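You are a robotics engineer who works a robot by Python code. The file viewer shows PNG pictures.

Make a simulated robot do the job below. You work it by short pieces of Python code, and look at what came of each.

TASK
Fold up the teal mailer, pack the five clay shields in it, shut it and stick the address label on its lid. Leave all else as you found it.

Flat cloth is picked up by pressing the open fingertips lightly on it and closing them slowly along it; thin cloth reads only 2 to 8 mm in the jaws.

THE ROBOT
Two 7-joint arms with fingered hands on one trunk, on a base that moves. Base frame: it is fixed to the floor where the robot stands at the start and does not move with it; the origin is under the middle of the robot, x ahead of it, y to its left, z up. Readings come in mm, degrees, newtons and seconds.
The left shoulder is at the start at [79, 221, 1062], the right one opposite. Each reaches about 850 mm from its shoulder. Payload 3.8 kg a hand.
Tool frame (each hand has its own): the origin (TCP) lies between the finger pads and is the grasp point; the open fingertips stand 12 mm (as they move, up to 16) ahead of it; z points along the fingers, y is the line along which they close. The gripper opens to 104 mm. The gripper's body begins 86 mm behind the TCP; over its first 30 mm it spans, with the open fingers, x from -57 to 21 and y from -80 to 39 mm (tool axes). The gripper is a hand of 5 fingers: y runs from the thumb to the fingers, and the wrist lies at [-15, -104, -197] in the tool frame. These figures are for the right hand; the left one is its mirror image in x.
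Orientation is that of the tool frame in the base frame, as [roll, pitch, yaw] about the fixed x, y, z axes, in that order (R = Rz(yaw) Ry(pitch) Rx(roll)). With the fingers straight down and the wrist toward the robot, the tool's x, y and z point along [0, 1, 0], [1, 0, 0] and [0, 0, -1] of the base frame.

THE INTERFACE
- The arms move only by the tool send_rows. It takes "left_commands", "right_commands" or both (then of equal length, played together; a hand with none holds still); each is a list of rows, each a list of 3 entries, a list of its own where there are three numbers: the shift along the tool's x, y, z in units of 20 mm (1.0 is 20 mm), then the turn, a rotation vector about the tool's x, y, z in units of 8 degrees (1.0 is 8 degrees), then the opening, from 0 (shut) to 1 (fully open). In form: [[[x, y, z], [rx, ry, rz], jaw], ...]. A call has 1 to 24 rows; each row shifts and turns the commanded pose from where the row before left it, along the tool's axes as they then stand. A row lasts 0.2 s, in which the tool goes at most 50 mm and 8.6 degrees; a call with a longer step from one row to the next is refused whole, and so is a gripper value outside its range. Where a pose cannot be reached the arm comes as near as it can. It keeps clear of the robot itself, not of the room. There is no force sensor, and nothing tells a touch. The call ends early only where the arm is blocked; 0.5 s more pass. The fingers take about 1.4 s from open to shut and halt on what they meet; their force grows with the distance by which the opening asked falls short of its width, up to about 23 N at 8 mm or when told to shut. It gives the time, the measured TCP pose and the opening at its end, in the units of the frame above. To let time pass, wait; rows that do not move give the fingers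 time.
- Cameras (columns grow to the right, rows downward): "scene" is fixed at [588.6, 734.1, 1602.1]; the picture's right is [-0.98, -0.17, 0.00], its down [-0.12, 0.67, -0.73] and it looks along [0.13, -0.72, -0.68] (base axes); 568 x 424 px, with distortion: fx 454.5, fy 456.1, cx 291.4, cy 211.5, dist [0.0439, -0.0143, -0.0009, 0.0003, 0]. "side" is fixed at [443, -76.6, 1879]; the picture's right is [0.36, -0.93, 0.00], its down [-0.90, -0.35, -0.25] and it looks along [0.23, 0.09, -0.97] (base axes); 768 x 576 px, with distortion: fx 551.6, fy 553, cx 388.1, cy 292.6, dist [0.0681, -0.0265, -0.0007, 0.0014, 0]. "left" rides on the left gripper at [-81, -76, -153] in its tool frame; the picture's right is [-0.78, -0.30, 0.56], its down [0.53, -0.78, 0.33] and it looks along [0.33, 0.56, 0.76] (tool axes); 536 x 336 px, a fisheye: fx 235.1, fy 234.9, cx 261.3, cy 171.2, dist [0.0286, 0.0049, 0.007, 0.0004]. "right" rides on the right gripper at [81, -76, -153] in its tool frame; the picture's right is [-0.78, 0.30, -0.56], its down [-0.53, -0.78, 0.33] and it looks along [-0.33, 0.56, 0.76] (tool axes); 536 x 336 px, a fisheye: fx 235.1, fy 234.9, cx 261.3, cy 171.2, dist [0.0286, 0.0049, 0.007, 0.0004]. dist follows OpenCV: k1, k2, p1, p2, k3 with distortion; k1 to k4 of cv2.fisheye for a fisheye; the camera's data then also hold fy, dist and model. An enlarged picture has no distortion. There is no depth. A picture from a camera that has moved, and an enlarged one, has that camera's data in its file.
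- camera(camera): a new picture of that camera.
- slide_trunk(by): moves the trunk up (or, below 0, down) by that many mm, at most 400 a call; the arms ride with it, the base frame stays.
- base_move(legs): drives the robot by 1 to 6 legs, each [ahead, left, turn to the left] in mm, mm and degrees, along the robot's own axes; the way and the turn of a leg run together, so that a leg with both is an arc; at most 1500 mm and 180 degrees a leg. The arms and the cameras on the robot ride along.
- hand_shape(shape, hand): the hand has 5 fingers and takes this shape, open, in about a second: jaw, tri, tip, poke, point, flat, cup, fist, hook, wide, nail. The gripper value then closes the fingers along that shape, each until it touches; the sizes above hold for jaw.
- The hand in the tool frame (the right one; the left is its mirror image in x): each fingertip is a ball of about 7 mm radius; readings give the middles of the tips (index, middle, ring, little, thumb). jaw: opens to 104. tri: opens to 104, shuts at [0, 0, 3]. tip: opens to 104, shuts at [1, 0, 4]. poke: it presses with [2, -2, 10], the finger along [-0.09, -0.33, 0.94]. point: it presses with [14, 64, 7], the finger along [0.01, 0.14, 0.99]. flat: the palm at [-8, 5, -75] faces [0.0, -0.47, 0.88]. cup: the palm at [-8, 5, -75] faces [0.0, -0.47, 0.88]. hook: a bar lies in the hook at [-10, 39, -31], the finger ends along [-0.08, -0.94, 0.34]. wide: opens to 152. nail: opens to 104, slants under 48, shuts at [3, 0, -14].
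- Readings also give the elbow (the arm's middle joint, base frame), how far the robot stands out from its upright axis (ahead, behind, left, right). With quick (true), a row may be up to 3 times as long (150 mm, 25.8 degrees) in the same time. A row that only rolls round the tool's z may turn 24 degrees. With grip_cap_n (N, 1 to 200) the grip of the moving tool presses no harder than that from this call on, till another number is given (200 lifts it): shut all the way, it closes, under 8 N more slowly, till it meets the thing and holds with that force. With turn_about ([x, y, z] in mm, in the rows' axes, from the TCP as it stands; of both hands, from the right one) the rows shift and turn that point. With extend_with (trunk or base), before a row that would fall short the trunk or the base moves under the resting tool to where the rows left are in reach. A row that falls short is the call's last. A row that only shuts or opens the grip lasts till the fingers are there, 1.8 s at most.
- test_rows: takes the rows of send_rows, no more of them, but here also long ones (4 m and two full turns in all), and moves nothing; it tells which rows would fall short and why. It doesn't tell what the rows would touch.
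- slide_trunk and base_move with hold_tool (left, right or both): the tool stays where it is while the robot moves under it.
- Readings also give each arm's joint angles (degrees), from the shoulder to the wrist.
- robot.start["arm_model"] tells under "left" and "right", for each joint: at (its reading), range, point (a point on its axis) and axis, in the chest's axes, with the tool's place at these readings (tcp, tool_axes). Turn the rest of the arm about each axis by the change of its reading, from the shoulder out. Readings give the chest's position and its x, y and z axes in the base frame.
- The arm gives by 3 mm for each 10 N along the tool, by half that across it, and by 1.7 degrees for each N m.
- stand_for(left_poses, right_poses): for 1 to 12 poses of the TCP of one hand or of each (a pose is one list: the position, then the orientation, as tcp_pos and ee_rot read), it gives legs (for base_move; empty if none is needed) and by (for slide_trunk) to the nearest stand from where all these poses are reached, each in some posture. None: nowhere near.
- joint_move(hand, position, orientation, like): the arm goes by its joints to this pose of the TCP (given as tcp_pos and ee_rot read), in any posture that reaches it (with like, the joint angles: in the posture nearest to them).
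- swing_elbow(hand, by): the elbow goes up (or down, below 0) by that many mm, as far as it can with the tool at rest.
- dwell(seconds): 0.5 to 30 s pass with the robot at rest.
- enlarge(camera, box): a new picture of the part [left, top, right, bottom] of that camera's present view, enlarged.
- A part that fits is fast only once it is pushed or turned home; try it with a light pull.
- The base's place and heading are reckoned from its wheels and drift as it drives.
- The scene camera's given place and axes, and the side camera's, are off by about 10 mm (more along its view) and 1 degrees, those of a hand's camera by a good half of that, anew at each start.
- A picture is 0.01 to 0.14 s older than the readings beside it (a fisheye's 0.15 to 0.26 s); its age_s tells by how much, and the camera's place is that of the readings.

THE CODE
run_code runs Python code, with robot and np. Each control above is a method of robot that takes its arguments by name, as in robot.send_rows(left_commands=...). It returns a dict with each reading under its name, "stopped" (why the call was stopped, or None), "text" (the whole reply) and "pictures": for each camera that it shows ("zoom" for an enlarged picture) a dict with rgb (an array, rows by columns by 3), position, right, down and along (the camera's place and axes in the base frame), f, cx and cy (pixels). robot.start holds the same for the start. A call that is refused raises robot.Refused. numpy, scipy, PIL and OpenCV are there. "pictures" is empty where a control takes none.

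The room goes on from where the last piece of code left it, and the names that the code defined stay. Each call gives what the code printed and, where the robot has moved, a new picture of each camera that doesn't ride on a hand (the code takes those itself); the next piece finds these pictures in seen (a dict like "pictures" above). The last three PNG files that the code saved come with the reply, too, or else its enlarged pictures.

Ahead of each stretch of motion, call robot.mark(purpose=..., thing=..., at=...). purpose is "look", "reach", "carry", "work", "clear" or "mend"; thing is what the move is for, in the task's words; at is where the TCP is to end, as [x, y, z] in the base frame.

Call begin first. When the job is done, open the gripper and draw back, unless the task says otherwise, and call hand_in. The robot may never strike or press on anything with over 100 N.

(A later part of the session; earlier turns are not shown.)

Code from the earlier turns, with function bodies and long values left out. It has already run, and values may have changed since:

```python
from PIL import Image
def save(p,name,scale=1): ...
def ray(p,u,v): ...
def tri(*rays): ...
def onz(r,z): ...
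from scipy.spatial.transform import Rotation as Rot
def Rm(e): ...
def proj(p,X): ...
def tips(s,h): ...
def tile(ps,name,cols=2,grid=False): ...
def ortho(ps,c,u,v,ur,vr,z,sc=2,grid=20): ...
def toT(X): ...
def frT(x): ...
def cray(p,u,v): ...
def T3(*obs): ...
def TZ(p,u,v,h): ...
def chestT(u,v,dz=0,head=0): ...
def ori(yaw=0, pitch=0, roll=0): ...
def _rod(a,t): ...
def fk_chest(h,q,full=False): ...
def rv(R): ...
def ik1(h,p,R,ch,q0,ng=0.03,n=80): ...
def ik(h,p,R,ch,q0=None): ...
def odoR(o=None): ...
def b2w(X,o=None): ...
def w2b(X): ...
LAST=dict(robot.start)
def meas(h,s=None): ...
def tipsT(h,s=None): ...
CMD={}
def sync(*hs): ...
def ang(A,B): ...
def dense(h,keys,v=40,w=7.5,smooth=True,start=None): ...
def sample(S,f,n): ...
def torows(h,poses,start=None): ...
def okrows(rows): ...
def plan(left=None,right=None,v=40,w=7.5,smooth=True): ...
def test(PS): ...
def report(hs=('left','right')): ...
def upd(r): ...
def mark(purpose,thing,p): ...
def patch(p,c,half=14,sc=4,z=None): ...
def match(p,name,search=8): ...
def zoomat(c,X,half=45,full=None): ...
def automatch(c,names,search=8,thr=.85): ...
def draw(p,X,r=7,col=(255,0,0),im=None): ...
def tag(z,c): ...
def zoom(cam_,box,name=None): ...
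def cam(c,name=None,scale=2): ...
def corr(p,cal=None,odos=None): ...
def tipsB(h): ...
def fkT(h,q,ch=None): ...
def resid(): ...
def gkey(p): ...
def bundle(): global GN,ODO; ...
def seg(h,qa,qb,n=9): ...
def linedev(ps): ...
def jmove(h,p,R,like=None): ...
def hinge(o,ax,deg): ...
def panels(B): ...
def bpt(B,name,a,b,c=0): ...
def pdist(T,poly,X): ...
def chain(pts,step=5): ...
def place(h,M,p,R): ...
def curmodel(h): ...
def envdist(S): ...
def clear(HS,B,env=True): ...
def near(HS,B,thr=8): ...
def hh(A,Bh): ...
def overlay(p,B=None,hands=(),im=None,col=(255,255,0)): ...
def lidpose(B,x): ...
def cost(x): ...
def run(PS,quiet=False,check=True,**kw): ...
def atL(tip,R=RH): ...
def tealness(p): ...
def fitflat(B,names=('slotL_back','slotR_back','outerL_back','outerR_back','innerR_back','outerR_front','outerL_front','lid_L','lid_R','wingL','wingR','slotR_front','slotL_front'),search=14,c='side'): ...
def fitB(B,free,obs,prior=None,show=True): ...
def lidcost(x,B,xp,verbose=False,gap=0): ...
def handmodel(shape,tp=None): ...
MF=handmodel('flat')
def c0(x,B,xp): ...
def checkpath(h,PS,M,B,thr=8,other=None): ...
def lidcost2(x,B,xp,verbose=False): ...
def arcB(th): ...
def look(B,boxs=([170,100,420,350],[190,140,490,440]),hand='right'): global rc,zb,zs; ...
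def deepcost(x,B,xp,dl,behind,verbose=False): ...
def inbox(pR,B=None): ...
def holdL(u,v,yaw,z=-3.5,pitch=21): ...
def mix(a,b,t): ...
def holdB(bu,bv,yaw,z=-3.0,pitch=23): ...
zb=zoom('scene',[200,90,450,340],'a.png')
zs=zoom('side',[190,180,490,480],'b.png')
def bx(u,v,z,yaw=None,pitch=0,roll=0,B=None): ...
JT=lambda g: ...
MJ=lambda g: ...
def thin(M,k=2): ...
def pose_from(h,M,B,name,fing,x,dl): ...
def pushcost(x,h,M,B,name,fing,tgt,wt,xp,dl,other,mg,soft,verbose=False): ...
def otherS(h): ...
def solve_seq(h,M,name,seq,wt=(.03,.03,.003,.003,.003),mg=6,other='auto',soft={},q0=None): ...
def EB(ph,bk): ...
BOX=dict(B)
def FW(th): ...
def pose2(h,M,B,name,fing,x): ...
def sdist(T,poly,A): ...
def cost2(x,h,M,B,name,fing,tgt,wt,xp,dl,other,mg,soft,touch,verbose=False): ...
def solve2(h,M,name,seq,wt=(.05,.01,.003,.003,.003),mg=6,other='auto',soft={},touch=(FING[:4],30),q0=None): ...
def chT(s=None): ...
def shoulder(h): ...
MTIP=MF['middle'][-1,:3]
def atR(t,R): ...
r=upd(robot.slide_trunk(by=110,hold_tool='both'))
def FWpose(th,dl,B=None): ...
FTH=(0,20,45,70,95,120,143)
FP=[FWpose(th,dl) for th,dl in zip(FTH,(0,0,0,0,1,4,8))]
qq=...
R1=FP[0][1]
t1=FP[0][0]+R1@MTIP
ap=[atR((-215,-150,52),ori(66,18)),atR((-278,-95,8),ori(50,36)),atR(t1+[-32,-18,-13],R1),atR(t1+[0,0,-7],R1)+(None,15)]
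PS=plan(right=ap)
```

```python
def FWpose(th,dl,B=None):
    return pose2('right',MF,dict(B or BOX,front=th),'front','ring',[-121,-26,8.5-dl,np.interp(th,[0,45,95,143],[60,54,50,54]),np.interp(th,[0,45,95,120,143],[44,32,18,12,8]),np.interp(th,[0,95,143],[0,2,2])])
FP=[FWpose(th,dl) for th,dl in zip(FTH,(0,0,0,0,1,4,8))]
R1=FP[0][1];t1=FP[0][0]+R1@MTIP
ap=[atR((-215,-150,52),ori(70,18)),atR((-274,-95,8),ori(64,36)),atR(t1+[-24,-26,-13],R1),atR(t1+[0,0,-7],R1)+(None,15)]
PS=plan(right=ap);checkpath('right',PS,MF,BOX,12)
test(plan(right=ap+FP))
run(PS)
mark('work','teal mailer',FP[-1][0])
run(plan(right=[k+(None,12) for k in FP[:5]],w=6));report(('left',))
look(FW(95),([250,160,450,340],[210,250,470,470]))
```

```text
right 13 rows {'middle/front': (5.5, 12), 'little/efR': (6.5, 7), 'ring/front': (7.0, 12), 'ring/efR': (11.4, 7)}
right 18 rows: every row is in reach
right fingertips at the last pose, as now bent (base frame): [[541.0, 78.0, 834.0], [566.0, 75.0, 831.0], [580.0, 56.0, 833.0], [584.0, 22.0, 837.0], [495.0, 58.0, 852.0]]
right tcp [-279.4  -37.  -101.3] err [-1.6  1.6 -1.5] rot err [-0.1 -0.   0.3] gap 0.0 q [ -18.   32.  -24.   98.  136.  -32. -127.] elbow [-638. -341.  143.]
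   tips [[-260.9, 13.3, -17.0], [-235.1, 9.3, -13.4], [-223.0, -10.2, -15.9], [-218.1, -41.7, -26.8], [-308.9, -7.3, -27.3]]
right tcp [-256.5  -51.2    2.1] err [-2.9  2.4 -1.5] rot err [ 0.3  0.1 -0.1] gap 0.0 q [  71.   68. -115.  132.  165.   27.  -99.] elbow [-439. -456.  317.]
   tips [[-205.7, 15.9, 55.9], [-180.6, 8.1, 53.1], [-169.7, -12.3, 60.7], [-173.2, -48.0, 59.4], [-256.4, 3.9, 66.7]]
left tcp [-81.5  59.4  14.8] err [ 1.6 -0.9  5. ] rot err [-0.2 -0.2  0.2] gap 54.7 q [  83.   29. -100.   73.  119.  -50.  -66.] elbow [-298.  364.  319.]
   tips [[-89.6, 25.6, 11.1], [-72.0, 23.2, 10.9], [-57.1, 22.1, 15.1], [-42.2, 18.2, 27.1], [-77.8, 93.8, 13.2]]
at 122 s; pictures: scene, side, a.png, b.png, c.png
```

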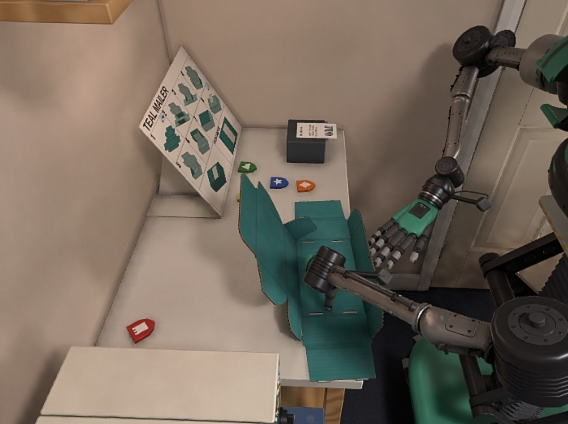

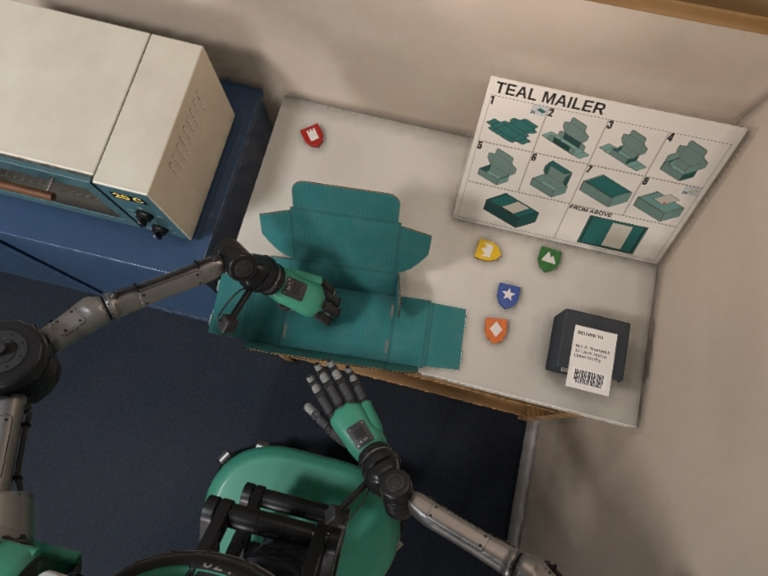

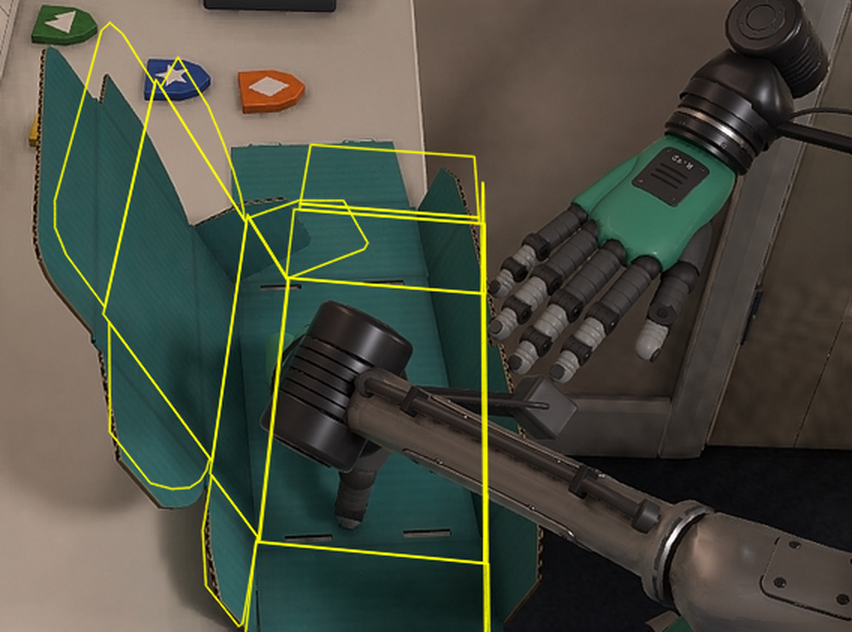

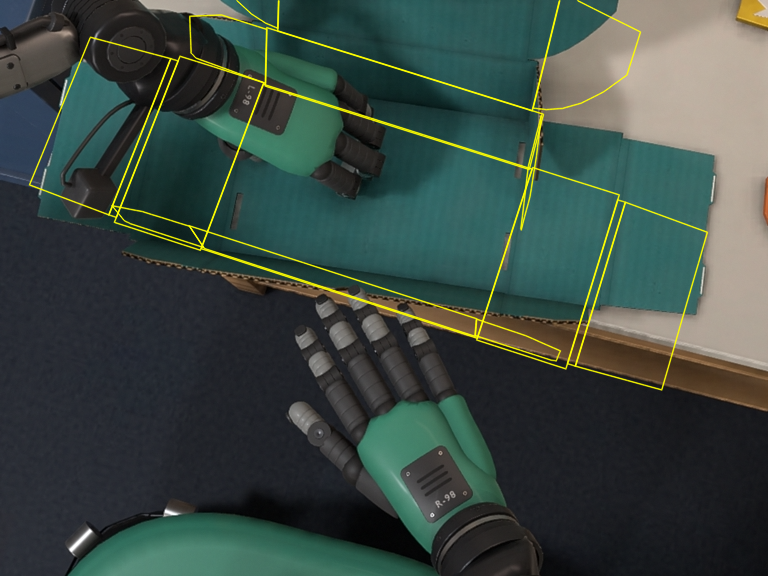

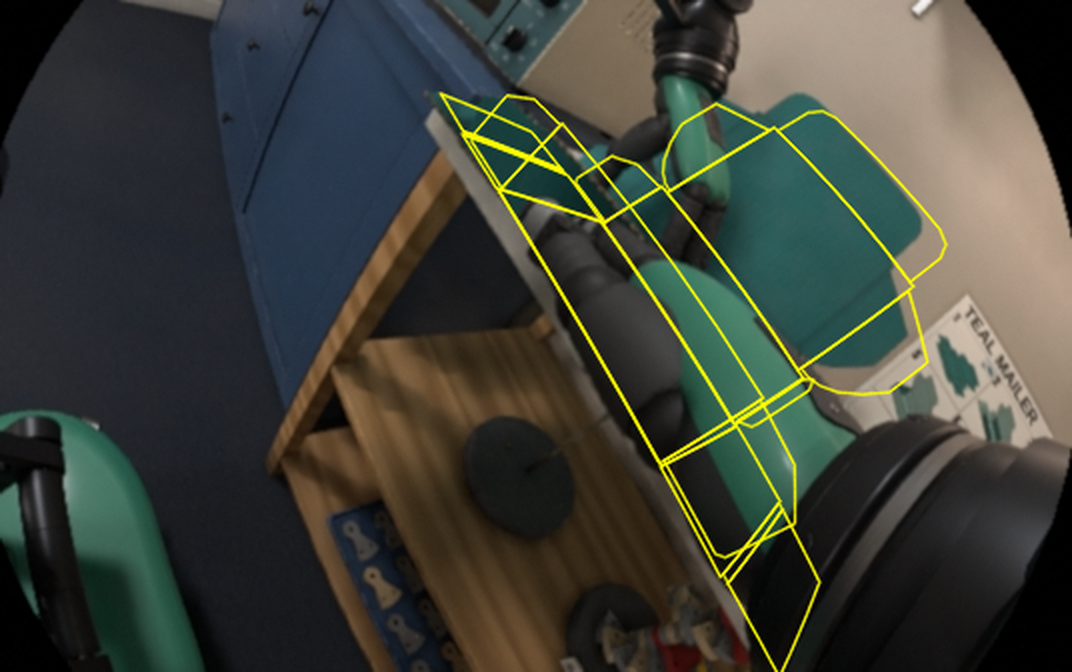

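```python
obs=[(zs,'base',35,-102,520,160),(zs,'base',-35,-102,506,250),(zs,'base',-35,102,236,212),(zs,'inR',61,-247.5,715,155),(zs,'inR',-61,-247.5,697,314),(zs,'inL',-61,247.5,38,215),(zs,'outR',68,-176.5,623,132),(zs,'efR',-115.5,-168,588,322),(zs,'efL',-115.5,168,123,252),(zb,'efR',-115.5,-168,444/1.5,169/1.5),(zb,'base',35,102,310/1.5,538/1.5),(zb,'base',-35,102,427/1.5,533/1.5),(zb,'inR',61,-247.5,233/1.5,148/1.5),(zb,'wingR',236.5,-155,107/1.5,75/1.5),(zb,'ebR',115.5,-168,285/1.5,200/1.5)]
B=fitB(dict(BOX,u=-80,yaw=6,front=72),['u','v','yaw','front','back','ebR'],obs)
BOX=dict(B)
T=panels(B)['base'][0]
for h in('left','right'): print(h,np.round((tipsT(h)-T[:3,3])@T[:3,:3]).tolist())
print(near(place('right',MF,*meas('right')),B,8),near(place('left',curmodel('left'),*meas('left')),dict(B,front=143),12))
```

```text
{'u': -80.0, 'v': 1.2, 'yaw': 5.4, 'front': 69.9, 'back': 64.3, 'ebR': 80.8} res [-0.   0.3  0.3  0.8  0.8 -0.7 -0.5  0.1 -0.7  0.3  0.6  1.3 -0.1  0.5
  1.1 -0.1 -0.9  0.1  0.3 -0.9 -1.1  1.3 -0.6  1.2 -1.7  0.2 -0.3 -0.2
  0.6 -0.2]
left [[-7.0, 25.0, 10.0], [10.0, 21.0, 10.0], [25.0, 19.0, 14.0], [39.0, 13.0, 26.0], [11.0, 92.0, 12.0]]
right [[-124.0, 27.0, 55.0], [-99.0, 16.0, 52.0], [-91.0, -5.0, 60.0], [-97.0, -40.0, 58.0], [-175.0, 19.0, 66.0]]
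{'ring/front': -1.5, 'little/front': 4.3, 'middle/front': 6.0} {'index/front': -7.6, 'middle/base': 1.6, 'index/base': 1.8, 'thumb/base': 3.2, 'middle/table': 3.6, 'index/table': 3.8, 'thumb/table': 5.2, 'ring/base': 5.8, 'ring/table': 7.8, 'middle/front': 10.1, 'thumb/outL': 11.1}
at 122 s; pictures: none, as the robot has not moved
```

```python
def FWpose(th,dl,B=None,v=-36):
    return pose2('right',MF,dict(B or BOX,front=th),'front','ring',[-121,v,8.5-dl,np.interp(th,[0,45,95,143],[58,54,50,52]),np.interp(th,[0,30,60,95,120,143],[40,24,16,12,9,6]),np.interp(th,[0,95,143],[0,2,2])])
mark('mend','teal mailer',FWpose(28,0)[0])
run(plan(right=[FWpose(55,0,v=-15),FWpose(30,-3,v=-28)],v=14))
hp,hR=bx(21,33,9.0,-90,-1.8)
print(near(place('left',MJ(1),hp+[0,0,4.6],hR),dict(BOX,front=143),20))
PS=plan(left=[(CMD['left'][0]+[0,0,14],None,.6,8),(hp+[0,0,17],hR,1.),(hp+[0,0,15],hR,1.,2),(hp,hR,1.,5)],smooth=False)
run(PS);print(LAST['left_fingertips'])
look(FW(37),([250,160,450,340],[210,250,470,470]))
```

```text
right tcp [-264.4  -91.1  -45.5] err [-0.8 -0.1 -2.1] rot err [ 0.1  0.1 -0. ] gap 0.0 q [  24.   71.  -69.  117.  144.   -6. -101.] elbow [-510. -463.  276.]
   tips [[-236.5, -17.7, 16.3], [-210.1, -18.8, 15.4], [-196.7, -38.7, 12.6], [-188.7, -70.2, 17.1], [-283.1, -42.7, 21.9]]
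{'index/base': -1.6, 'middle/base': -1.1, 'index/table': 0.4, 'middle/table': 0.9, 'ring/base': 2.4, 'thumb/base': 2.5, 'ring/table': 4.4, 'thumb/table': 4.5, 'little/back': 7.5, 'thumb/outL': 9.8, 'ring/back': 12.7, 'index/front': 16.1, 'little/lid': 19.2}
left tcp [-61.1  35.7  14.9] err [ 1.1 -0.3  5.9] rot err [-1.2 -0.5 -0.1] gap 97.6 q [  83.   25. -101.   70.  115.  -45.  -55.] elbow [-290.  341.  321.]
   tips [[-61.4, -23.1, 11.5], [-45.7, -19.9, 10.6], [-27.2, -21.9, 14.6], [-13.2, -17.8, 34.0], [-67.0, 94.7, 13.6]]
[[-5.8, 58.6, 2.7], [10.1, 56.9, 3.8], [28.4, 60.5, -0.1], [42.8, 57.6, -19.4], [-0.4, -59.2, 1.9]]
at 127 s; pictures: scene, side, a.png, b.png, c.png
```

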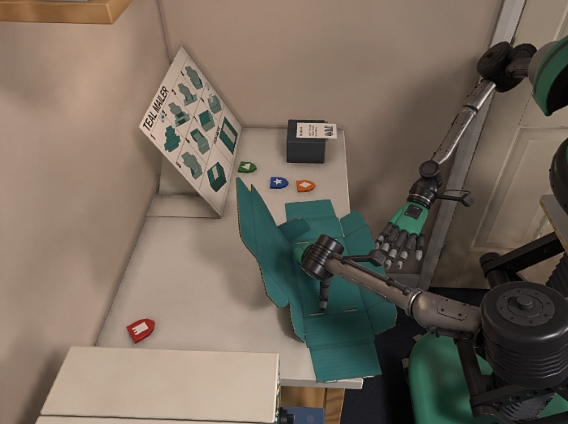

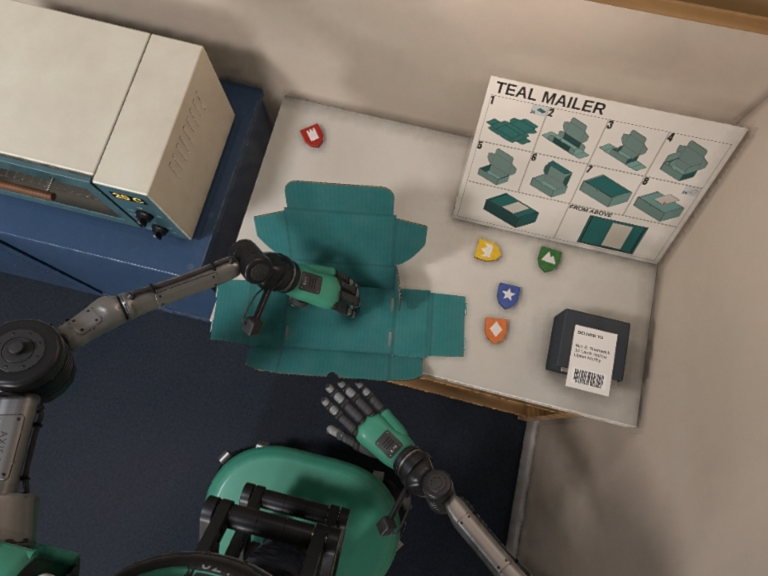

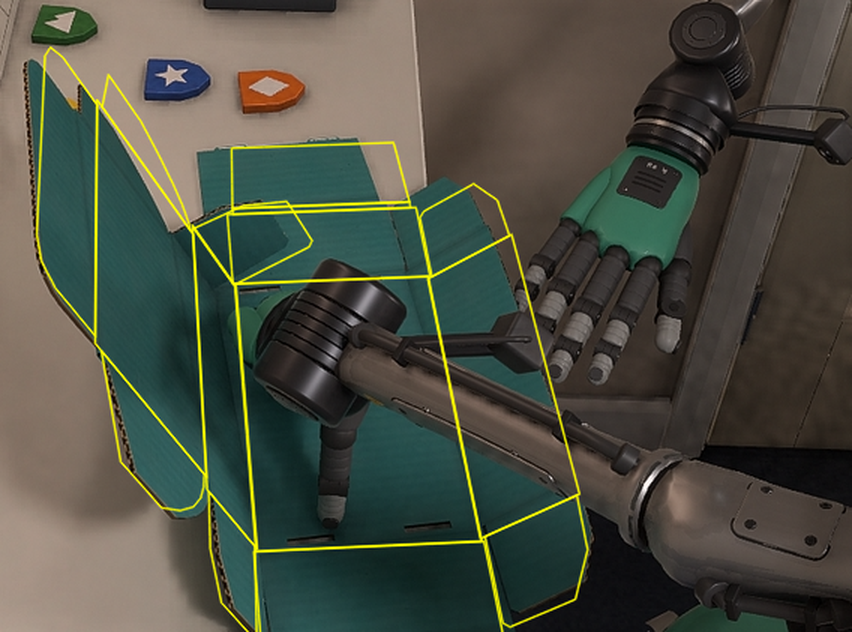

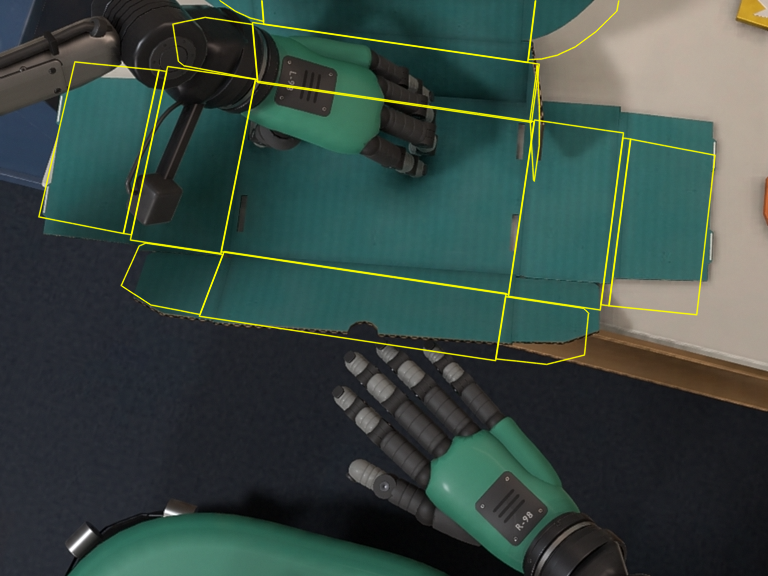

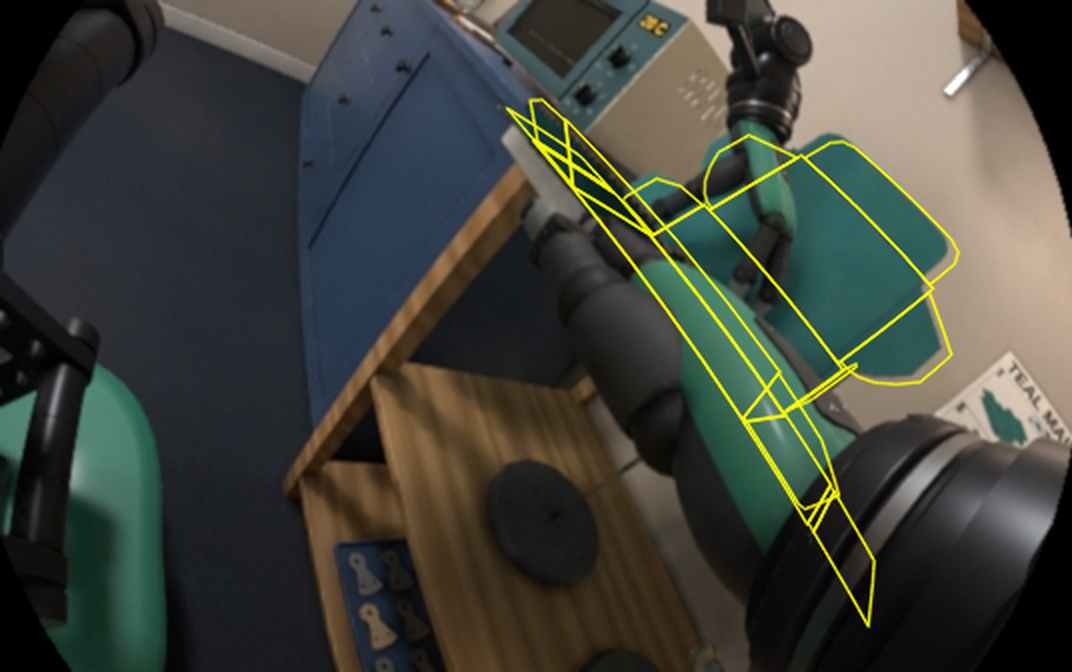

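```python
obs=[(zs,'base',35,-102,520,140),(zs,'base',-35,-102,514,233),(zs,'base',-35,102,242,214),(zs,'inR',61,-247.5,713,123),(zs,'inR',-61,-247.5,709,281),(zs,'inL',-61,247.5,44,234),(zs,'outR',68,-176.5,621,107),(zs,'efR',-115.5,-168,598,331),(zb,'efR',-115.5,-168,445/1.5,178/1.5),(zb,'base',35,102,312/1.5,539/1.5),(zb,'base',-35,102,428/1.5,526/1.5),(zb,'inR',61,-247.5,197/1.5,152/1.5),(zb,'inR',-61,-247.5,358/1.5,139/1.5),(zb,'wingR',236.5,-155,81/1.5,85/1.5),(zs,'front',-123.2,0,362,322)]
B=fitB(dict(BOX,yaw=9,front=37),['u','v','yaw','front','back'],obs)
BOX=dict(B)
T=panels(B)['base'][0]
for h in('left','right'): print(h,np.round((tipsT(h)-T[:3,3])@T[:3,:3]).tolist())
HL=place('left',curmodel('left'),*meas('left'))
print(near(place('right',MF,*meas('right')),B,8),near(HL,dict(B,front=143),12))
qq=LAST['right_joint angles']
def FWpose(th,dl,B=None,v=-14):
    return pose2('right',MF,dict(B or BOX,front=th),'front','ring',[-118,v,8.5-dl,np.interp(th,[0,45,95,143],[50,48,46,48]),np.interp(th,[0,30,60,95,120,143],[40,22,14,10,8,6]),np.interp(th,[0,95,143],[0,2,2])])
FTH=(40,70,95,120,143);FP=[FWpose(th,dl) for th,dl in zip(FTH,(0,0,1,4,9))]
for th,(p,R) in zip(FTH,FP):
    qq,e,pts,m_=ik('right',p,R,chT(),qq);HS=place('right',MF,p,R);print(th,near(HS,FW(th),5),np.round(qq),np.round(e),round(hh(HS,HL)))
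test(plan(right=[k+(None,12) for k in FP],w=6))
```

```text
{'u': -73.5, 'v': 0.4, 'yaw': 9.8, 'front': 35.4, 'back': 64.9} res [ 0.4  1.6  0.2 -0.   0.4 -0.2 -0.2 -0.4 -1.4  0.2 -0.1  0.2 -0.4  0.1
  1.3  0.1 -0.1 -0.6 -0.6  1.5 -0.5  1.6  0.3  0.8  0.1  0.1 -0.1 -0.2
  2.   0.4]
left [[8.0, -25.0, 11.0], [24.0, -25.0, 10.0], [42.0, -30.0, 14.0], [56.0, -28.0, 33.0], [23.0, 92.0, 13.0]]
right [[-164.0, 11.0, 16.0], [-139.0, 5.0, 16.0], [-128.0, -15.0, 16.0], [-126.0, -49.0, 17.0], [-215.0, -6.0, 22.0]]
{} {'middle/base': 1.3, 'index/base': 2.2, 'middle/table': 3.3, 'thumb/base': 3.6, 'index/table': 4.2, 'ring/base': 5.3, 'thumb/table': 5.6, 'ring/table': 7.3, 'index/front': 9.4, 'thumb/outL': 11.6}
40 {'ring/front': 0.0, 'little/front': 1.3} [  76.   70. -121.  122.  127.    7.  -69.] [0. 0.] 102
70 {'ring/front': 0.0, 'little/front': 1.1} [ 106.   60. -146.  126.  156.   11.  -82.] [2. 0.] 81
95 {'ring/front': -1.0, 'little/front': 1.7} [ 113.   54. -146.  124.  163.   11.  -81.] [37.  5.] 58
120 {'ring/front': -4.0, 'little/front': -0.4, 'middle/front': 3.1} [ 115.   48. -146.  119.  163.    7.  -76.] [37.  5.] 34
143 {'ring/front': -8.0, 'middle/front': -5.5, 'little/front': -4.3} [ 113.   43. -146.  113.  156.    4.  -66.] [31.  3.] 17
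right 12 rows: every row is in reach
right fingertips at the last pose, as now bent (base frame): [[566.0, 78.0, 831.0], [592.0, 78.0, 828.0], [607.0, 61.0, 830.0], [618.0, 30.0, 839.0], [523.0, 52.0, 851.0]]
at 127 s; pictures: scene, side
```

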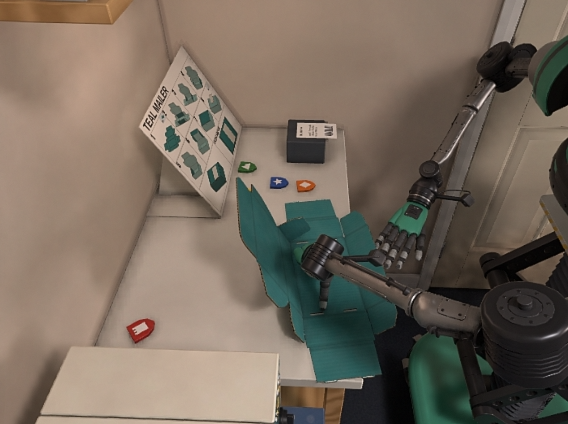

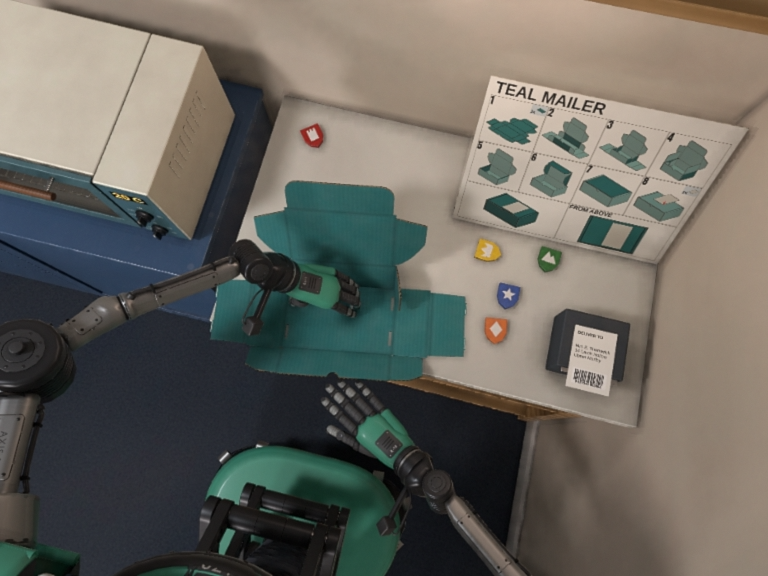

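```python
import inspect
print(BOX); report('LR') if False else None
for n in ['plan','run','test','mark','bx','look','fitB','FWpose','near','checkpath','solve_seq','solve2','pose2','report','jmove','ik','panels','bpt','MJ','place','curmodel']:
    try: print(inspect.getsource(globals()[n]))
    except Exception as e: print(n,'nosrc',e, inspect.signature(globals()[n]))
```

```text
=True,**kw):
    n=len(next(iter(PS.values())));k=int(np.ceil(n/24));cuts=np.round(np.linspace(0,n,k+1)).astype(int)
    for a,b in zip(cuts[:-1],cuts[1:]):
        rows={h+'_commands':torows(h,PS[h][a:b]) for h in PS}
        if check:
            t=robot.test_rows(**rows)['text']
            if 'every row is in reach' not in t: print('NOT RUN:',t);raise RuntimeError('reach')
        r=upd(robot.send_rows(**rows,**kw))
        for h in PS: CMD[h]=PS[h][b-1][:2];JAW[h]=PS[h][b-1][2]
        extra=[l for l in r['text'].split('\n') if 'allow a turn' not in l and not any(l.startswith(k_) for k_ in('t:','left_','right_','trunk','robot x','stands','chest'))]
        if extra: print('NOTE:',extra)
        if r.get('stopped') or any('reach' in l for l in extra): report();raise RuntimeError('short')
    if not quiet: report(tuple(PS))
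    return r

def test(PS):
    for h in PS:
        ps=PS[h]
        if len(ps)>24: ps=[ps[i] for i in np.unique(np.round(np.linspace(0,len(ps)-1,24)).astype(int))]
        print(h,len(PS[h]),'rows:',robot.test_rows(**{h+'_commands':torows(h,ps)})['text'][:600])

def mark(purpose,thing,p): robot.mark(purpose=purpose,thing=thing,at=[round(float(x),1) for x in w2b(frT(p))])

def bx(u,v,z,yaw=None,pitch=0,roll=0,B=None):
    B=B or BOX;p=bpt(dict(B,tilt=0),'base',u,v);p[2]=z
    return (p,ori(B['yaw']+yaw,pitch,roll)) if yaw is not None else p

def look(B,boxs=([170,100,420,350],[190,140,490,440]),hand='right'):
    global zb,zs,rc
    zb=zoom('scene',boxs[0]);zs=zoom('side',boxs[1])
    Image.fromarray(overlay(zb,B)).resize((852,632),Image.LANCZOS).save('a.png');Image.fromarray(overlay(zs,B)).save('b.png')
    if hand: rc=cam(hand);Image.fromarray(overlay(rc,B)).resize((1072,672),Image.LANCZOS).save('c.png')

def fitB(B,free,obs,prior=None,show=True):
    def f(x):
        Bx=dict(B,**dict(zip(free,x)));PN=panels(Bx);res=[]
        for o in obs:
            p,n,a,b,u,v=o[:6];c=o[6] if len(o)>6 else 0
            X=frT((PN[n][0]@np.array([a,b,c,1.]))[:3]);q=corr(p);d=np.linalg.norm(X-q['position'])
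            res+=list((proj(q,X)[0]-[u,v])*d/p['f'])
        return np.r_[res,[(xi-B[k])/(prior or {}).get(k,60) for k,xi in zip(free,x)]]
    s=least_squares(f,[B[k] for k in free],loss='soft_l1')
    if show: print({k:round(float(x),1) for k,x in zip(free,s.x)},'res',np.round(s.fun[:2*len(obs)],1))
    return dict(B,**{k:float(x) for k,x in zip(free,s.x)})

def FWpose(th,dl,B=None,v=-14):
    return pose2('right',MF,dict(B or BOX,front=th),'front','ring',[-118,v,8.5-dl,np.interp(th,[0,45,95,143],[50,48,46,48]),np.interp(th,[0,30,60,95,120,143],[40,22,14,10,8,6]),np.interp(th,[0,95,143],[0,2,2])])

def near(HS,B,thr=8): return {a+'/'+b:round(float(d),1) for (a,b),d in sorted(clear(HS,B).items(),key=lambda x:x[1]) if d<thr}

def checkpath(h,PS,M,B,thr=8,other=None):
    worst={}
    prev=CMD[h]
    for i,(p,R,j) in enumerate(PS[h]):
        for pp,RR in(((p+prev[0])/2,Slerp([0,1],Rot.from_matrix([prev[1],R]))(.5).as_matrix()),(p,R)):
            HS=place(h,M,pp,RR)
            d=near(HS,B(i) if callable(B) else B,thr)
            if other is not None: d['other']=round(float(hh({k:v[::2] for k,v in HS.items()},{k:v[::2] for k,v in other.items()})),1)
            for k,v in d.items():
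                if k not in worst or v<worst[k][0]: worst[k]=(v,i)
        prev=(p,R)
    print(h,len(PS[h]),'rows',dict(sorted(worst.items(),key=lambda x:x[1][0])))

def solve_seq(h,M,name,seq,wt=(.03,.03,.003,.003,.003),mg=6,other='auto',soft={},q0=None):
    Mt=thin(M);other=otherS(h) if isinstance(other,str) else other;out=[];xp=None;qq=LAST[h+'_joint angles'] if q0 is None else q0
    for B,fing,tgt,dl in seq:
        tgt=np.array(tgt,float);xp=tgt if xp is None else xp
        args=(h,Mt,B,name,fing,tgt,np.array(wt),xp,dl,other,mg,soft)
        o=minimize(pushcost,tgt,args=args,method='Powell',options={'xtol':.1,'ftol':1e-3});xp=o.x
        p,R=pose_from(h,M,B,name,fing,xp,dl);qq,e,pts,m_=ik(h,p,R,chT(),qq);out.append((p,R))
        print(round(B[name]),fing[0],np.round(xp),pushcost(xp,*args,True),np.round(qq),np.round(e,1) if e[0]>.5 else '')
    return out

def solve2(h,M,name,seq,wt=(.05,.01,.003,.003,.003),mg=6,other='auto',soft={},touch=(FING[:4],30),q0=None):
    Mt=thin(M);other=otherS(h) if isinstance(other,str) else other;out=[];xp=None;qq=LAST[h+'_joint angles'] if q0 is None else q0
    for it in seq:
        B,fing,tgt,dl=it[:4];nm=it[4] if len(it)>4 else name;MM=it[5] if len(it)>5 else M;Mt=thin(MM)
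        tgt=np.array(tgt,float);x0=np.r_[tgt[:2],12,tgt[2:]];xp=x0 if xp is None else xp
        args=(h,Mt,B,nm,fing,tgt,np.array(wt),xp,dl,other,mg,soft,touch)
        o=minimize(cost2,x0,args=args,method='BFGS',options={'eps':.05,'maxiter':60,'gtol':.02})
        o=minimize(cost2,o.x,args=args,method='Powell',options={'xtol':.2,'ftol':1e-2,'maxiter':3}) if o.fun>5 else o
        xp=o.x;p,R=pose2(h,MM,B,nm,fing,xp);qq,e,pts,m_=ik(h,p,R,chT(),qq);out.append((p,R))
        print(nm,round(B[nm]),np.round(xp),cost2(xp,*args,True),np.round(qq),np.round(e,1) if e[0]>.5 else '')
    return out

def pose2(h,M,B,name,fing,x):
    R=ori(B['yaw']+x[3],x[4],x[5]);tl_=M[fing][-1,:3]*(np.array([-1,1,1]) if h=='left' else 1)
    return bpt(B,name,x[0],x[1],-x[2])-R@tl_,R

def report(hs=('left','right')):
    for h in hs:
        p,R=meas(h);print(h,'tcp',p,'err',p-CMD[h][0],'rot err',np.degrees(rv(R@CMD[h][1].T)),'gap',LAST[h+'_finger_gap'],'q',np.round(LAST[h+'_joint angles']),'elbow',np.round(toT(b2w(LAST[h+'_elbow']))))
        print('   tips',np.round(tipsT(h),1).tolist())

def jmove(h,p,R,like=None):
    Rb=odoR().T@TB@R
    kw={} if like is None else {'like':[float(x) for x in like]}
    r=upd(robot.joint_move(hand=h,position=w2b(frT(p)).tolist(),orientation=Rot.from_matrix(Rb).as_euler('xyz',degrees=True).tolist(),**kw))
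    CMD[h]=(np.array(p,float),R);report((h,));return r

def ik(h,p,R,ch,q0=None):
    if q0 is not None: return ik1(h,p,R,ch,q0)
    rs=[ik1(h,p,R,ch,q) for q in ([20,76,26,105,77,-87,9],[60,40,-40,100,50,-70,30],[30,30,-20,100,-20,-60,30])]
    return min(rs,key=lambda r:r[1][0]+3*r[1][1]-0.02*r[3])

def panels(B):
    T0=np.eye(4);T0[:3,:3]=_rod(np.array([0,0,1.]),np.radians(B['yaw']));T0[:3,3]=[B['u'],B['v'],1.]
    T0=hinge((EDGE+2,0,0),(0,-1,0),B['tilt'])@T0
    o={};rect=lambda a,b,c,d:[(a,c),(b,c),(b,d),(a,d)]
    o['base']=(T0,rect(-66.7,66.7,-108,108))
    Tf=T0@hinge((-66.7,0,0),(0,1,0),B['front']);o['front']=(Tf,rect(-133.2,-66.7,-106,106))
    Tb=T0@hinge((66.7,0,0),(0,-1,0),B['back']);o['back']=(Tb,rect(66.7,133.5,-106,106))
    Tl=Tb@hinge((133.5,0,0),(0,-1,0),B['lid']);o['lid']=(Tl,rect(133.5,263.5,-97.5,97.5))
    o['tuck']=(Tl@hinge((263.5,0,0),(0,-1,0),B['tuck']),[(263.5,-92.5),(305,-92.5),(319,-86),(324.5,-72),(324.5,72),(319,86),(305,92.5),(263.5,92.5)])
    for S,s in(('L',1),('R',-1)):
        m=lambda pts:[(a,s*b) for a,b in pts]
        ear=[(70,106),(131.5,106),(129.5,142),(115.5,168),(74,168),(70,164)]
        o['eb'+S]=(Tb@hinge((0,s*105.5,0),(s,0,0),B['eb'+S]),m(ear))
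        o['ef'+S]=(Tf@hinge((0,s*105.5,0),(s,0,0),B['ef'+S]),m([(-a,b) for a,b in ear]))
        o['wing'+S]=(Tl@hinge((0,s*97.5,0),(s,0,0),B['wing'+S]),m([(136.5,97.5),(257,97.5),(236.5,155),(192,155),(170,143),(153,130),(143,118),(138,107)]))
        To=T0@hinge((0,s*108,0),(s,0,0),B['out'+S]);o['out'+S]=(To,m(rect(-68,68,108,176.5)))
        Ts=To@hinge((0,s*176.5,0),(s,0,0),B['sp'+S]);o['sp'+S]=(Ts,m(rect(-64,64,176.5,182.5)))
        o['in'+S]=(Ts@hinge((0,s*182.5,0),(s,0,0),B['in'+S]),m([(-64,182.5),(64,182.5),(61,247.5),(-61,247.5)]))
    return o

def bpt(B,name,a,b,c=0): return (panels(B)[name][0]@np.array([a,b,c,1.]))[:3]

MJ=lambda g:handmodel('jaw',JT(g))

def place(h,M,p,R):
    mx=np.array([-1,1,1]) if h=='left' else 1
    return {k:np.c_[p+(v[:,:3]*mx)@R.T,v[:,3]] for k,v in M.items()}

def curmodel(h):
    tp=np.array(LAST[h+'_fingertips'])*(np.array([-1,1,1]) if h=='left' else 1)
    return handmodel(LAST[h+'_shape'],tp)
at 127 s; pictures: none, as the robot has not moved
```

```python
print(BOX); report()
look(BOX)
```

```text
{'u': -73.50170200130114, 'v': 0.4453371646791415, 'yaw': 9.841629337897835, 'tilt': 0, 'front': 35.42250902810698, 'back': 64.90547398516988, 'lid': -0.02400020710272592, 'tuck': 0, 'wingL': 0, 'wingR': -6.849145976732516, 'efL': 0, 'efR': 0, 'ebL': -3.0678749356720383, 'ebR': 80.80425242899639, 'outL': 0, 'outR': 0, 'spL': 0, 'spR': 0, 'inL': 0, 'inR': 0}
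left tcp [-61.1  35.7  14.9] err [ 1.1 -0.3  5.9] rot err [-1.2 -0.5 -0.1] gap 97.6 q [  83.   25. -101.   70.  115.  -45.  -55.] elbow [-290.  341.  321.]
   tips [[-61.4, -23.1, 11.5], [-45.7, -19.9, 10.6], [-27.2, -21.9, 14.6], [-13.2, -17.8, 34.0], [-67.0, 94.7, 13.6]]
right tcp [-265.2  -90.2  -44.2] err [-1.6  0.7 -0.8] rot err [-0.1  0.1 -0. ] gap 0.0 q [  24.   71.  -69.  117.  144.   -6. -101.] elbow [-510. -463.  276.]
   tips [[-237.3, -16.7, 17.4], [-210.9, -17.8, 16.5], [-197.4, -36.6, 17.2], [-189.6, -69.2, 18.4], [-284.0, -41.8, 23.0]]
at 127 s; pictures: a.png, b.png, c.png
```

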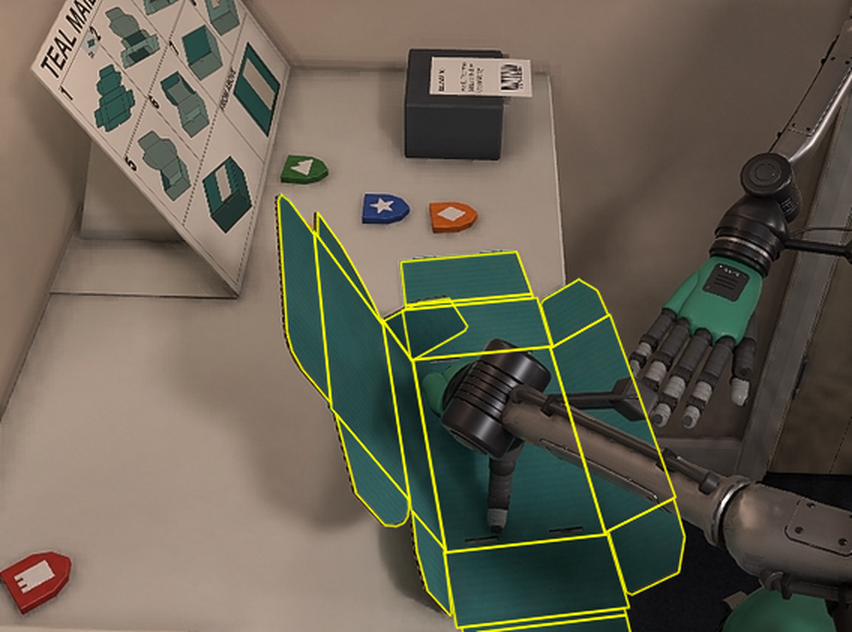

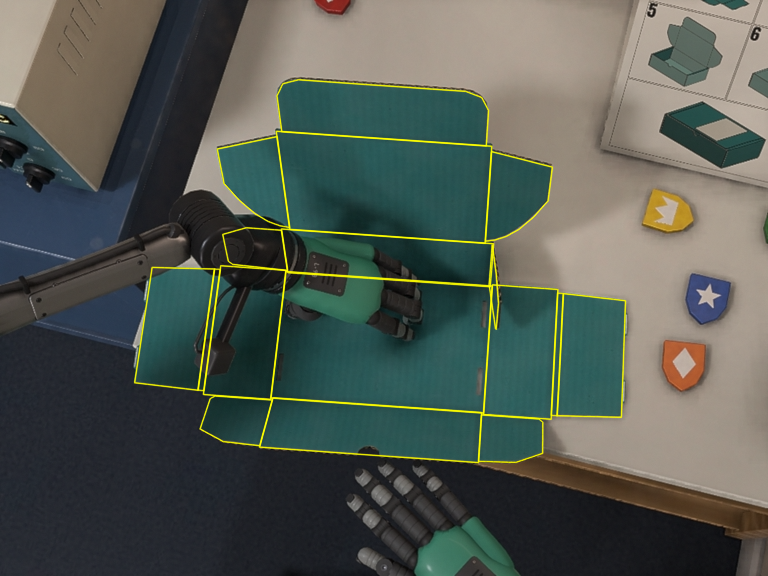

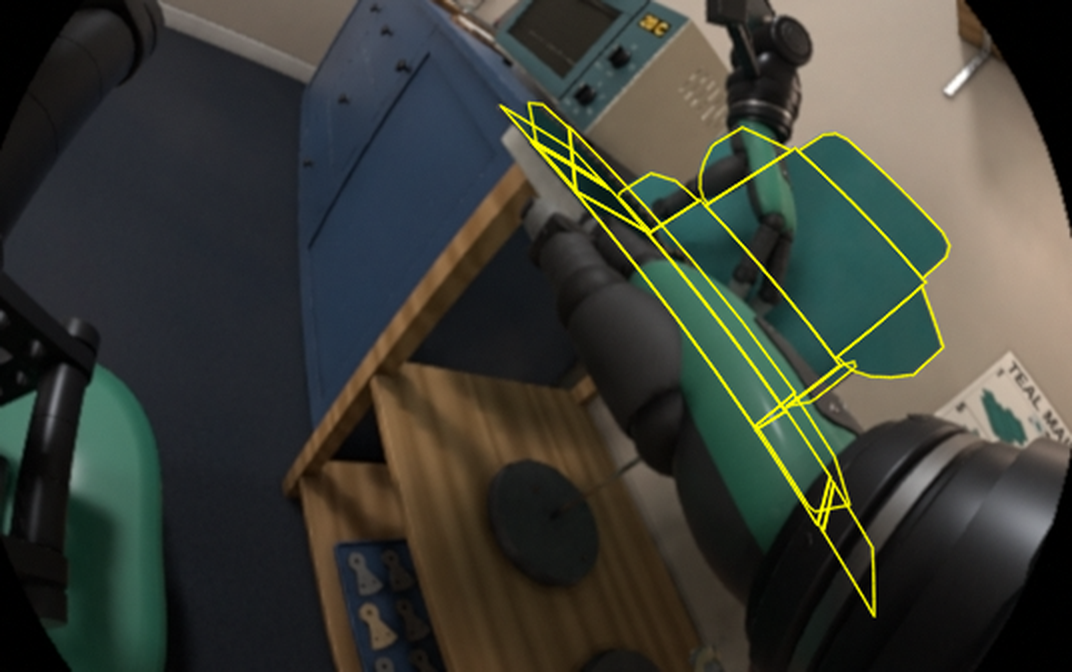

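```python
for k in FP: print(np.round(k[0]),np.round(Rot.from_matrix(k[1]).as_euler('xyz',degrees=True)))
mark('work','front wall of the teal mailer',FP[-1][0])
r=run(plan(right=[k+(None,12) for k in FP[:3]],w=6))
report(('left',))
look(dict(BOX,front=95))
```

```text
[-253.  -86.  -27.] [161.  -1. 148.]
[-239.  -86.    2.] [167.  -1. 147.]
[-219.  -82.   13.] [170.  -2. 146.]
[-194.  -81.   11.] [172.  -2. 147.]
[-175.  -80.   -2.] [174.  -2. 148.]
right tcp [-219.6  -80.7   11.1] err [-0.5  1.7 -1.8] rot err [-0.1  0.1  0.1] gap 0.0 q [ 15.  60. -40. 124.  59. -40. -11.] elbow [-507. -437.  225.]
   tips [[-178.1, 0.3, 52.3], [-152.3, -3.3, 48.0], [-142.5, -23.4, 48.7], [-134.8, -57.2, 55.2], [-224.8, -18.9, 69.2]]
left tcp [-59.7  32.4  14.6] err [ 2.5 -3.6  5.6] rot err [-1.2 -0.6  0.2] gap 104.0 q [  84.   25. -101.   70.  115.  -45.  -54.] elbow [-291.  342.  319.]
   tips [[-59.7, -26.4, 11.3], [-40.8, -26.6, 9.6], [-25.5, -25.0, 14.4], [-11.6, -20.9, 33.9], [-66.0, 91.8, 13.7]]
at 131 s; pictures: scene, side, a.png, b.png, c.png
```

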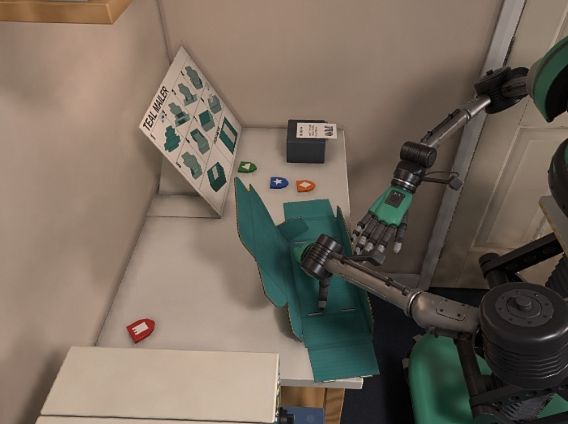

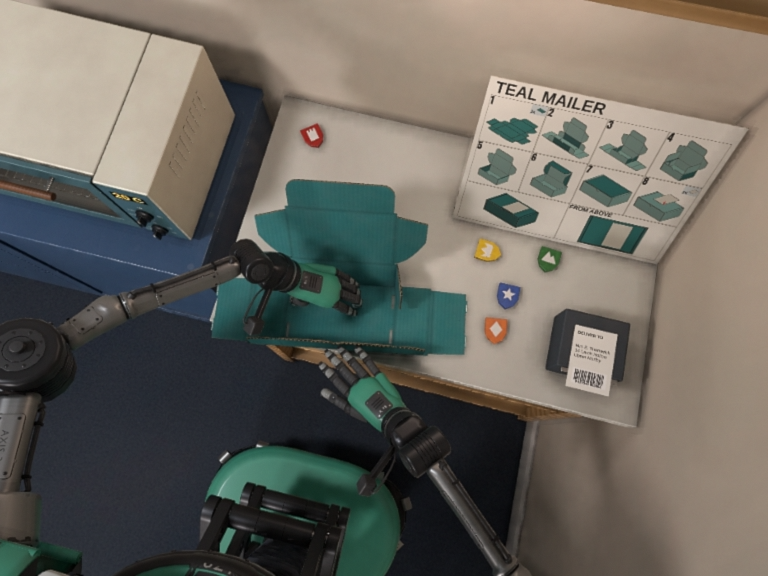

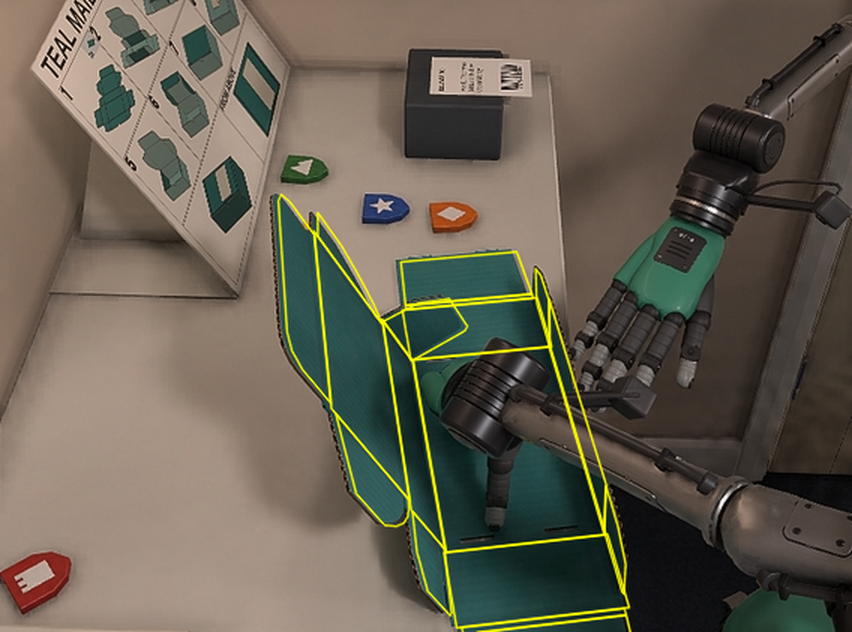

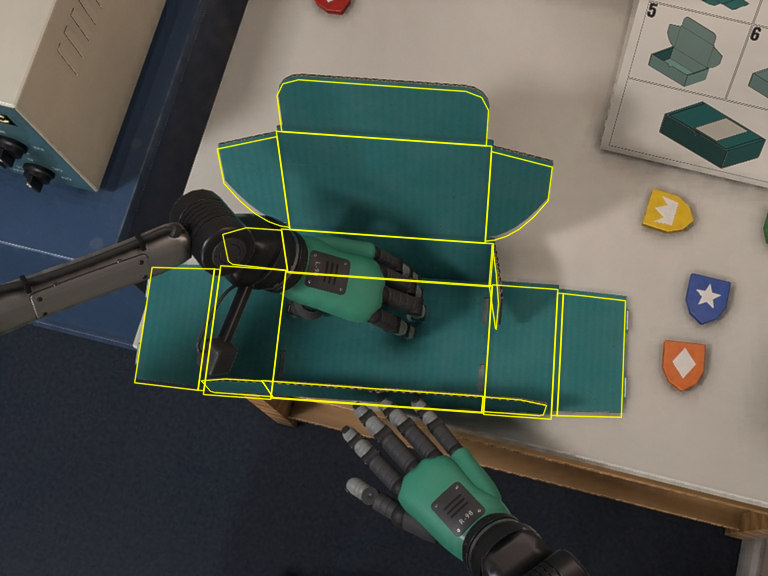

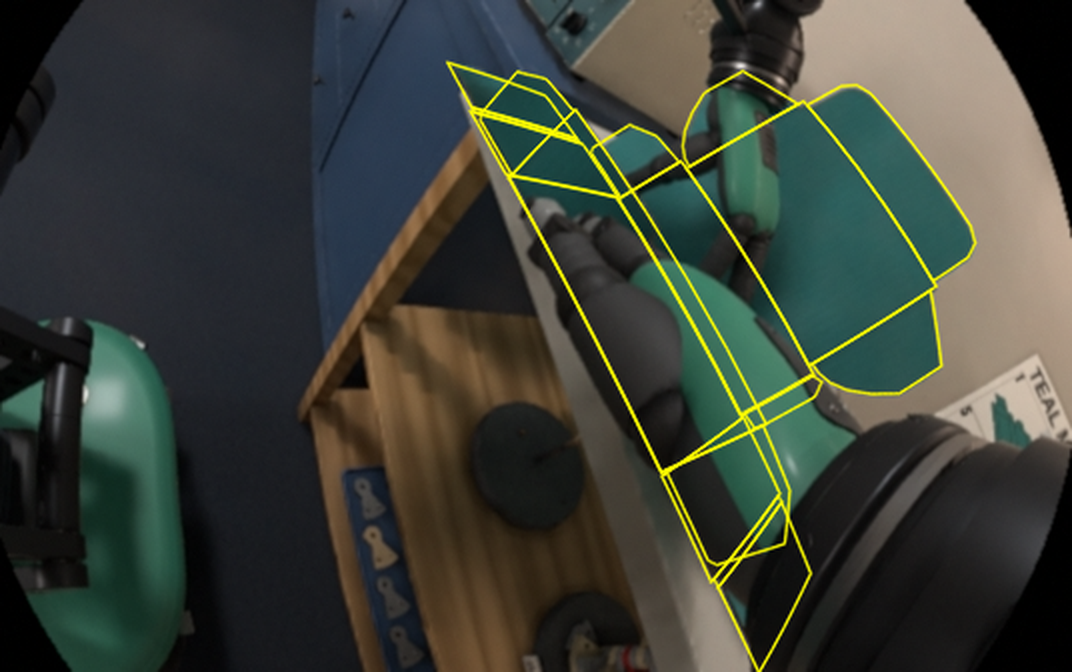

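```python
z1=zoom('side',[200,270,480,380]);Image.fromarray(z1['rgb']).save('a.png');print(z1['rgb'].shape)
z2=zoom('scene',[270,180,410,390]);Image.fromarray(z2['rgb']).save('b.png');print(z2['rgb'].shape)
B=dict(BOX,front=86,u=BOX['u']+4,v=BOX['v']-1.5)
Image.fromarray(overlay(z1,B)).save('c.png')
```

```text
(576, 768, 3)
(421, 568, 3)
at 131 s; pictures: a.png, b.png, c.png
```

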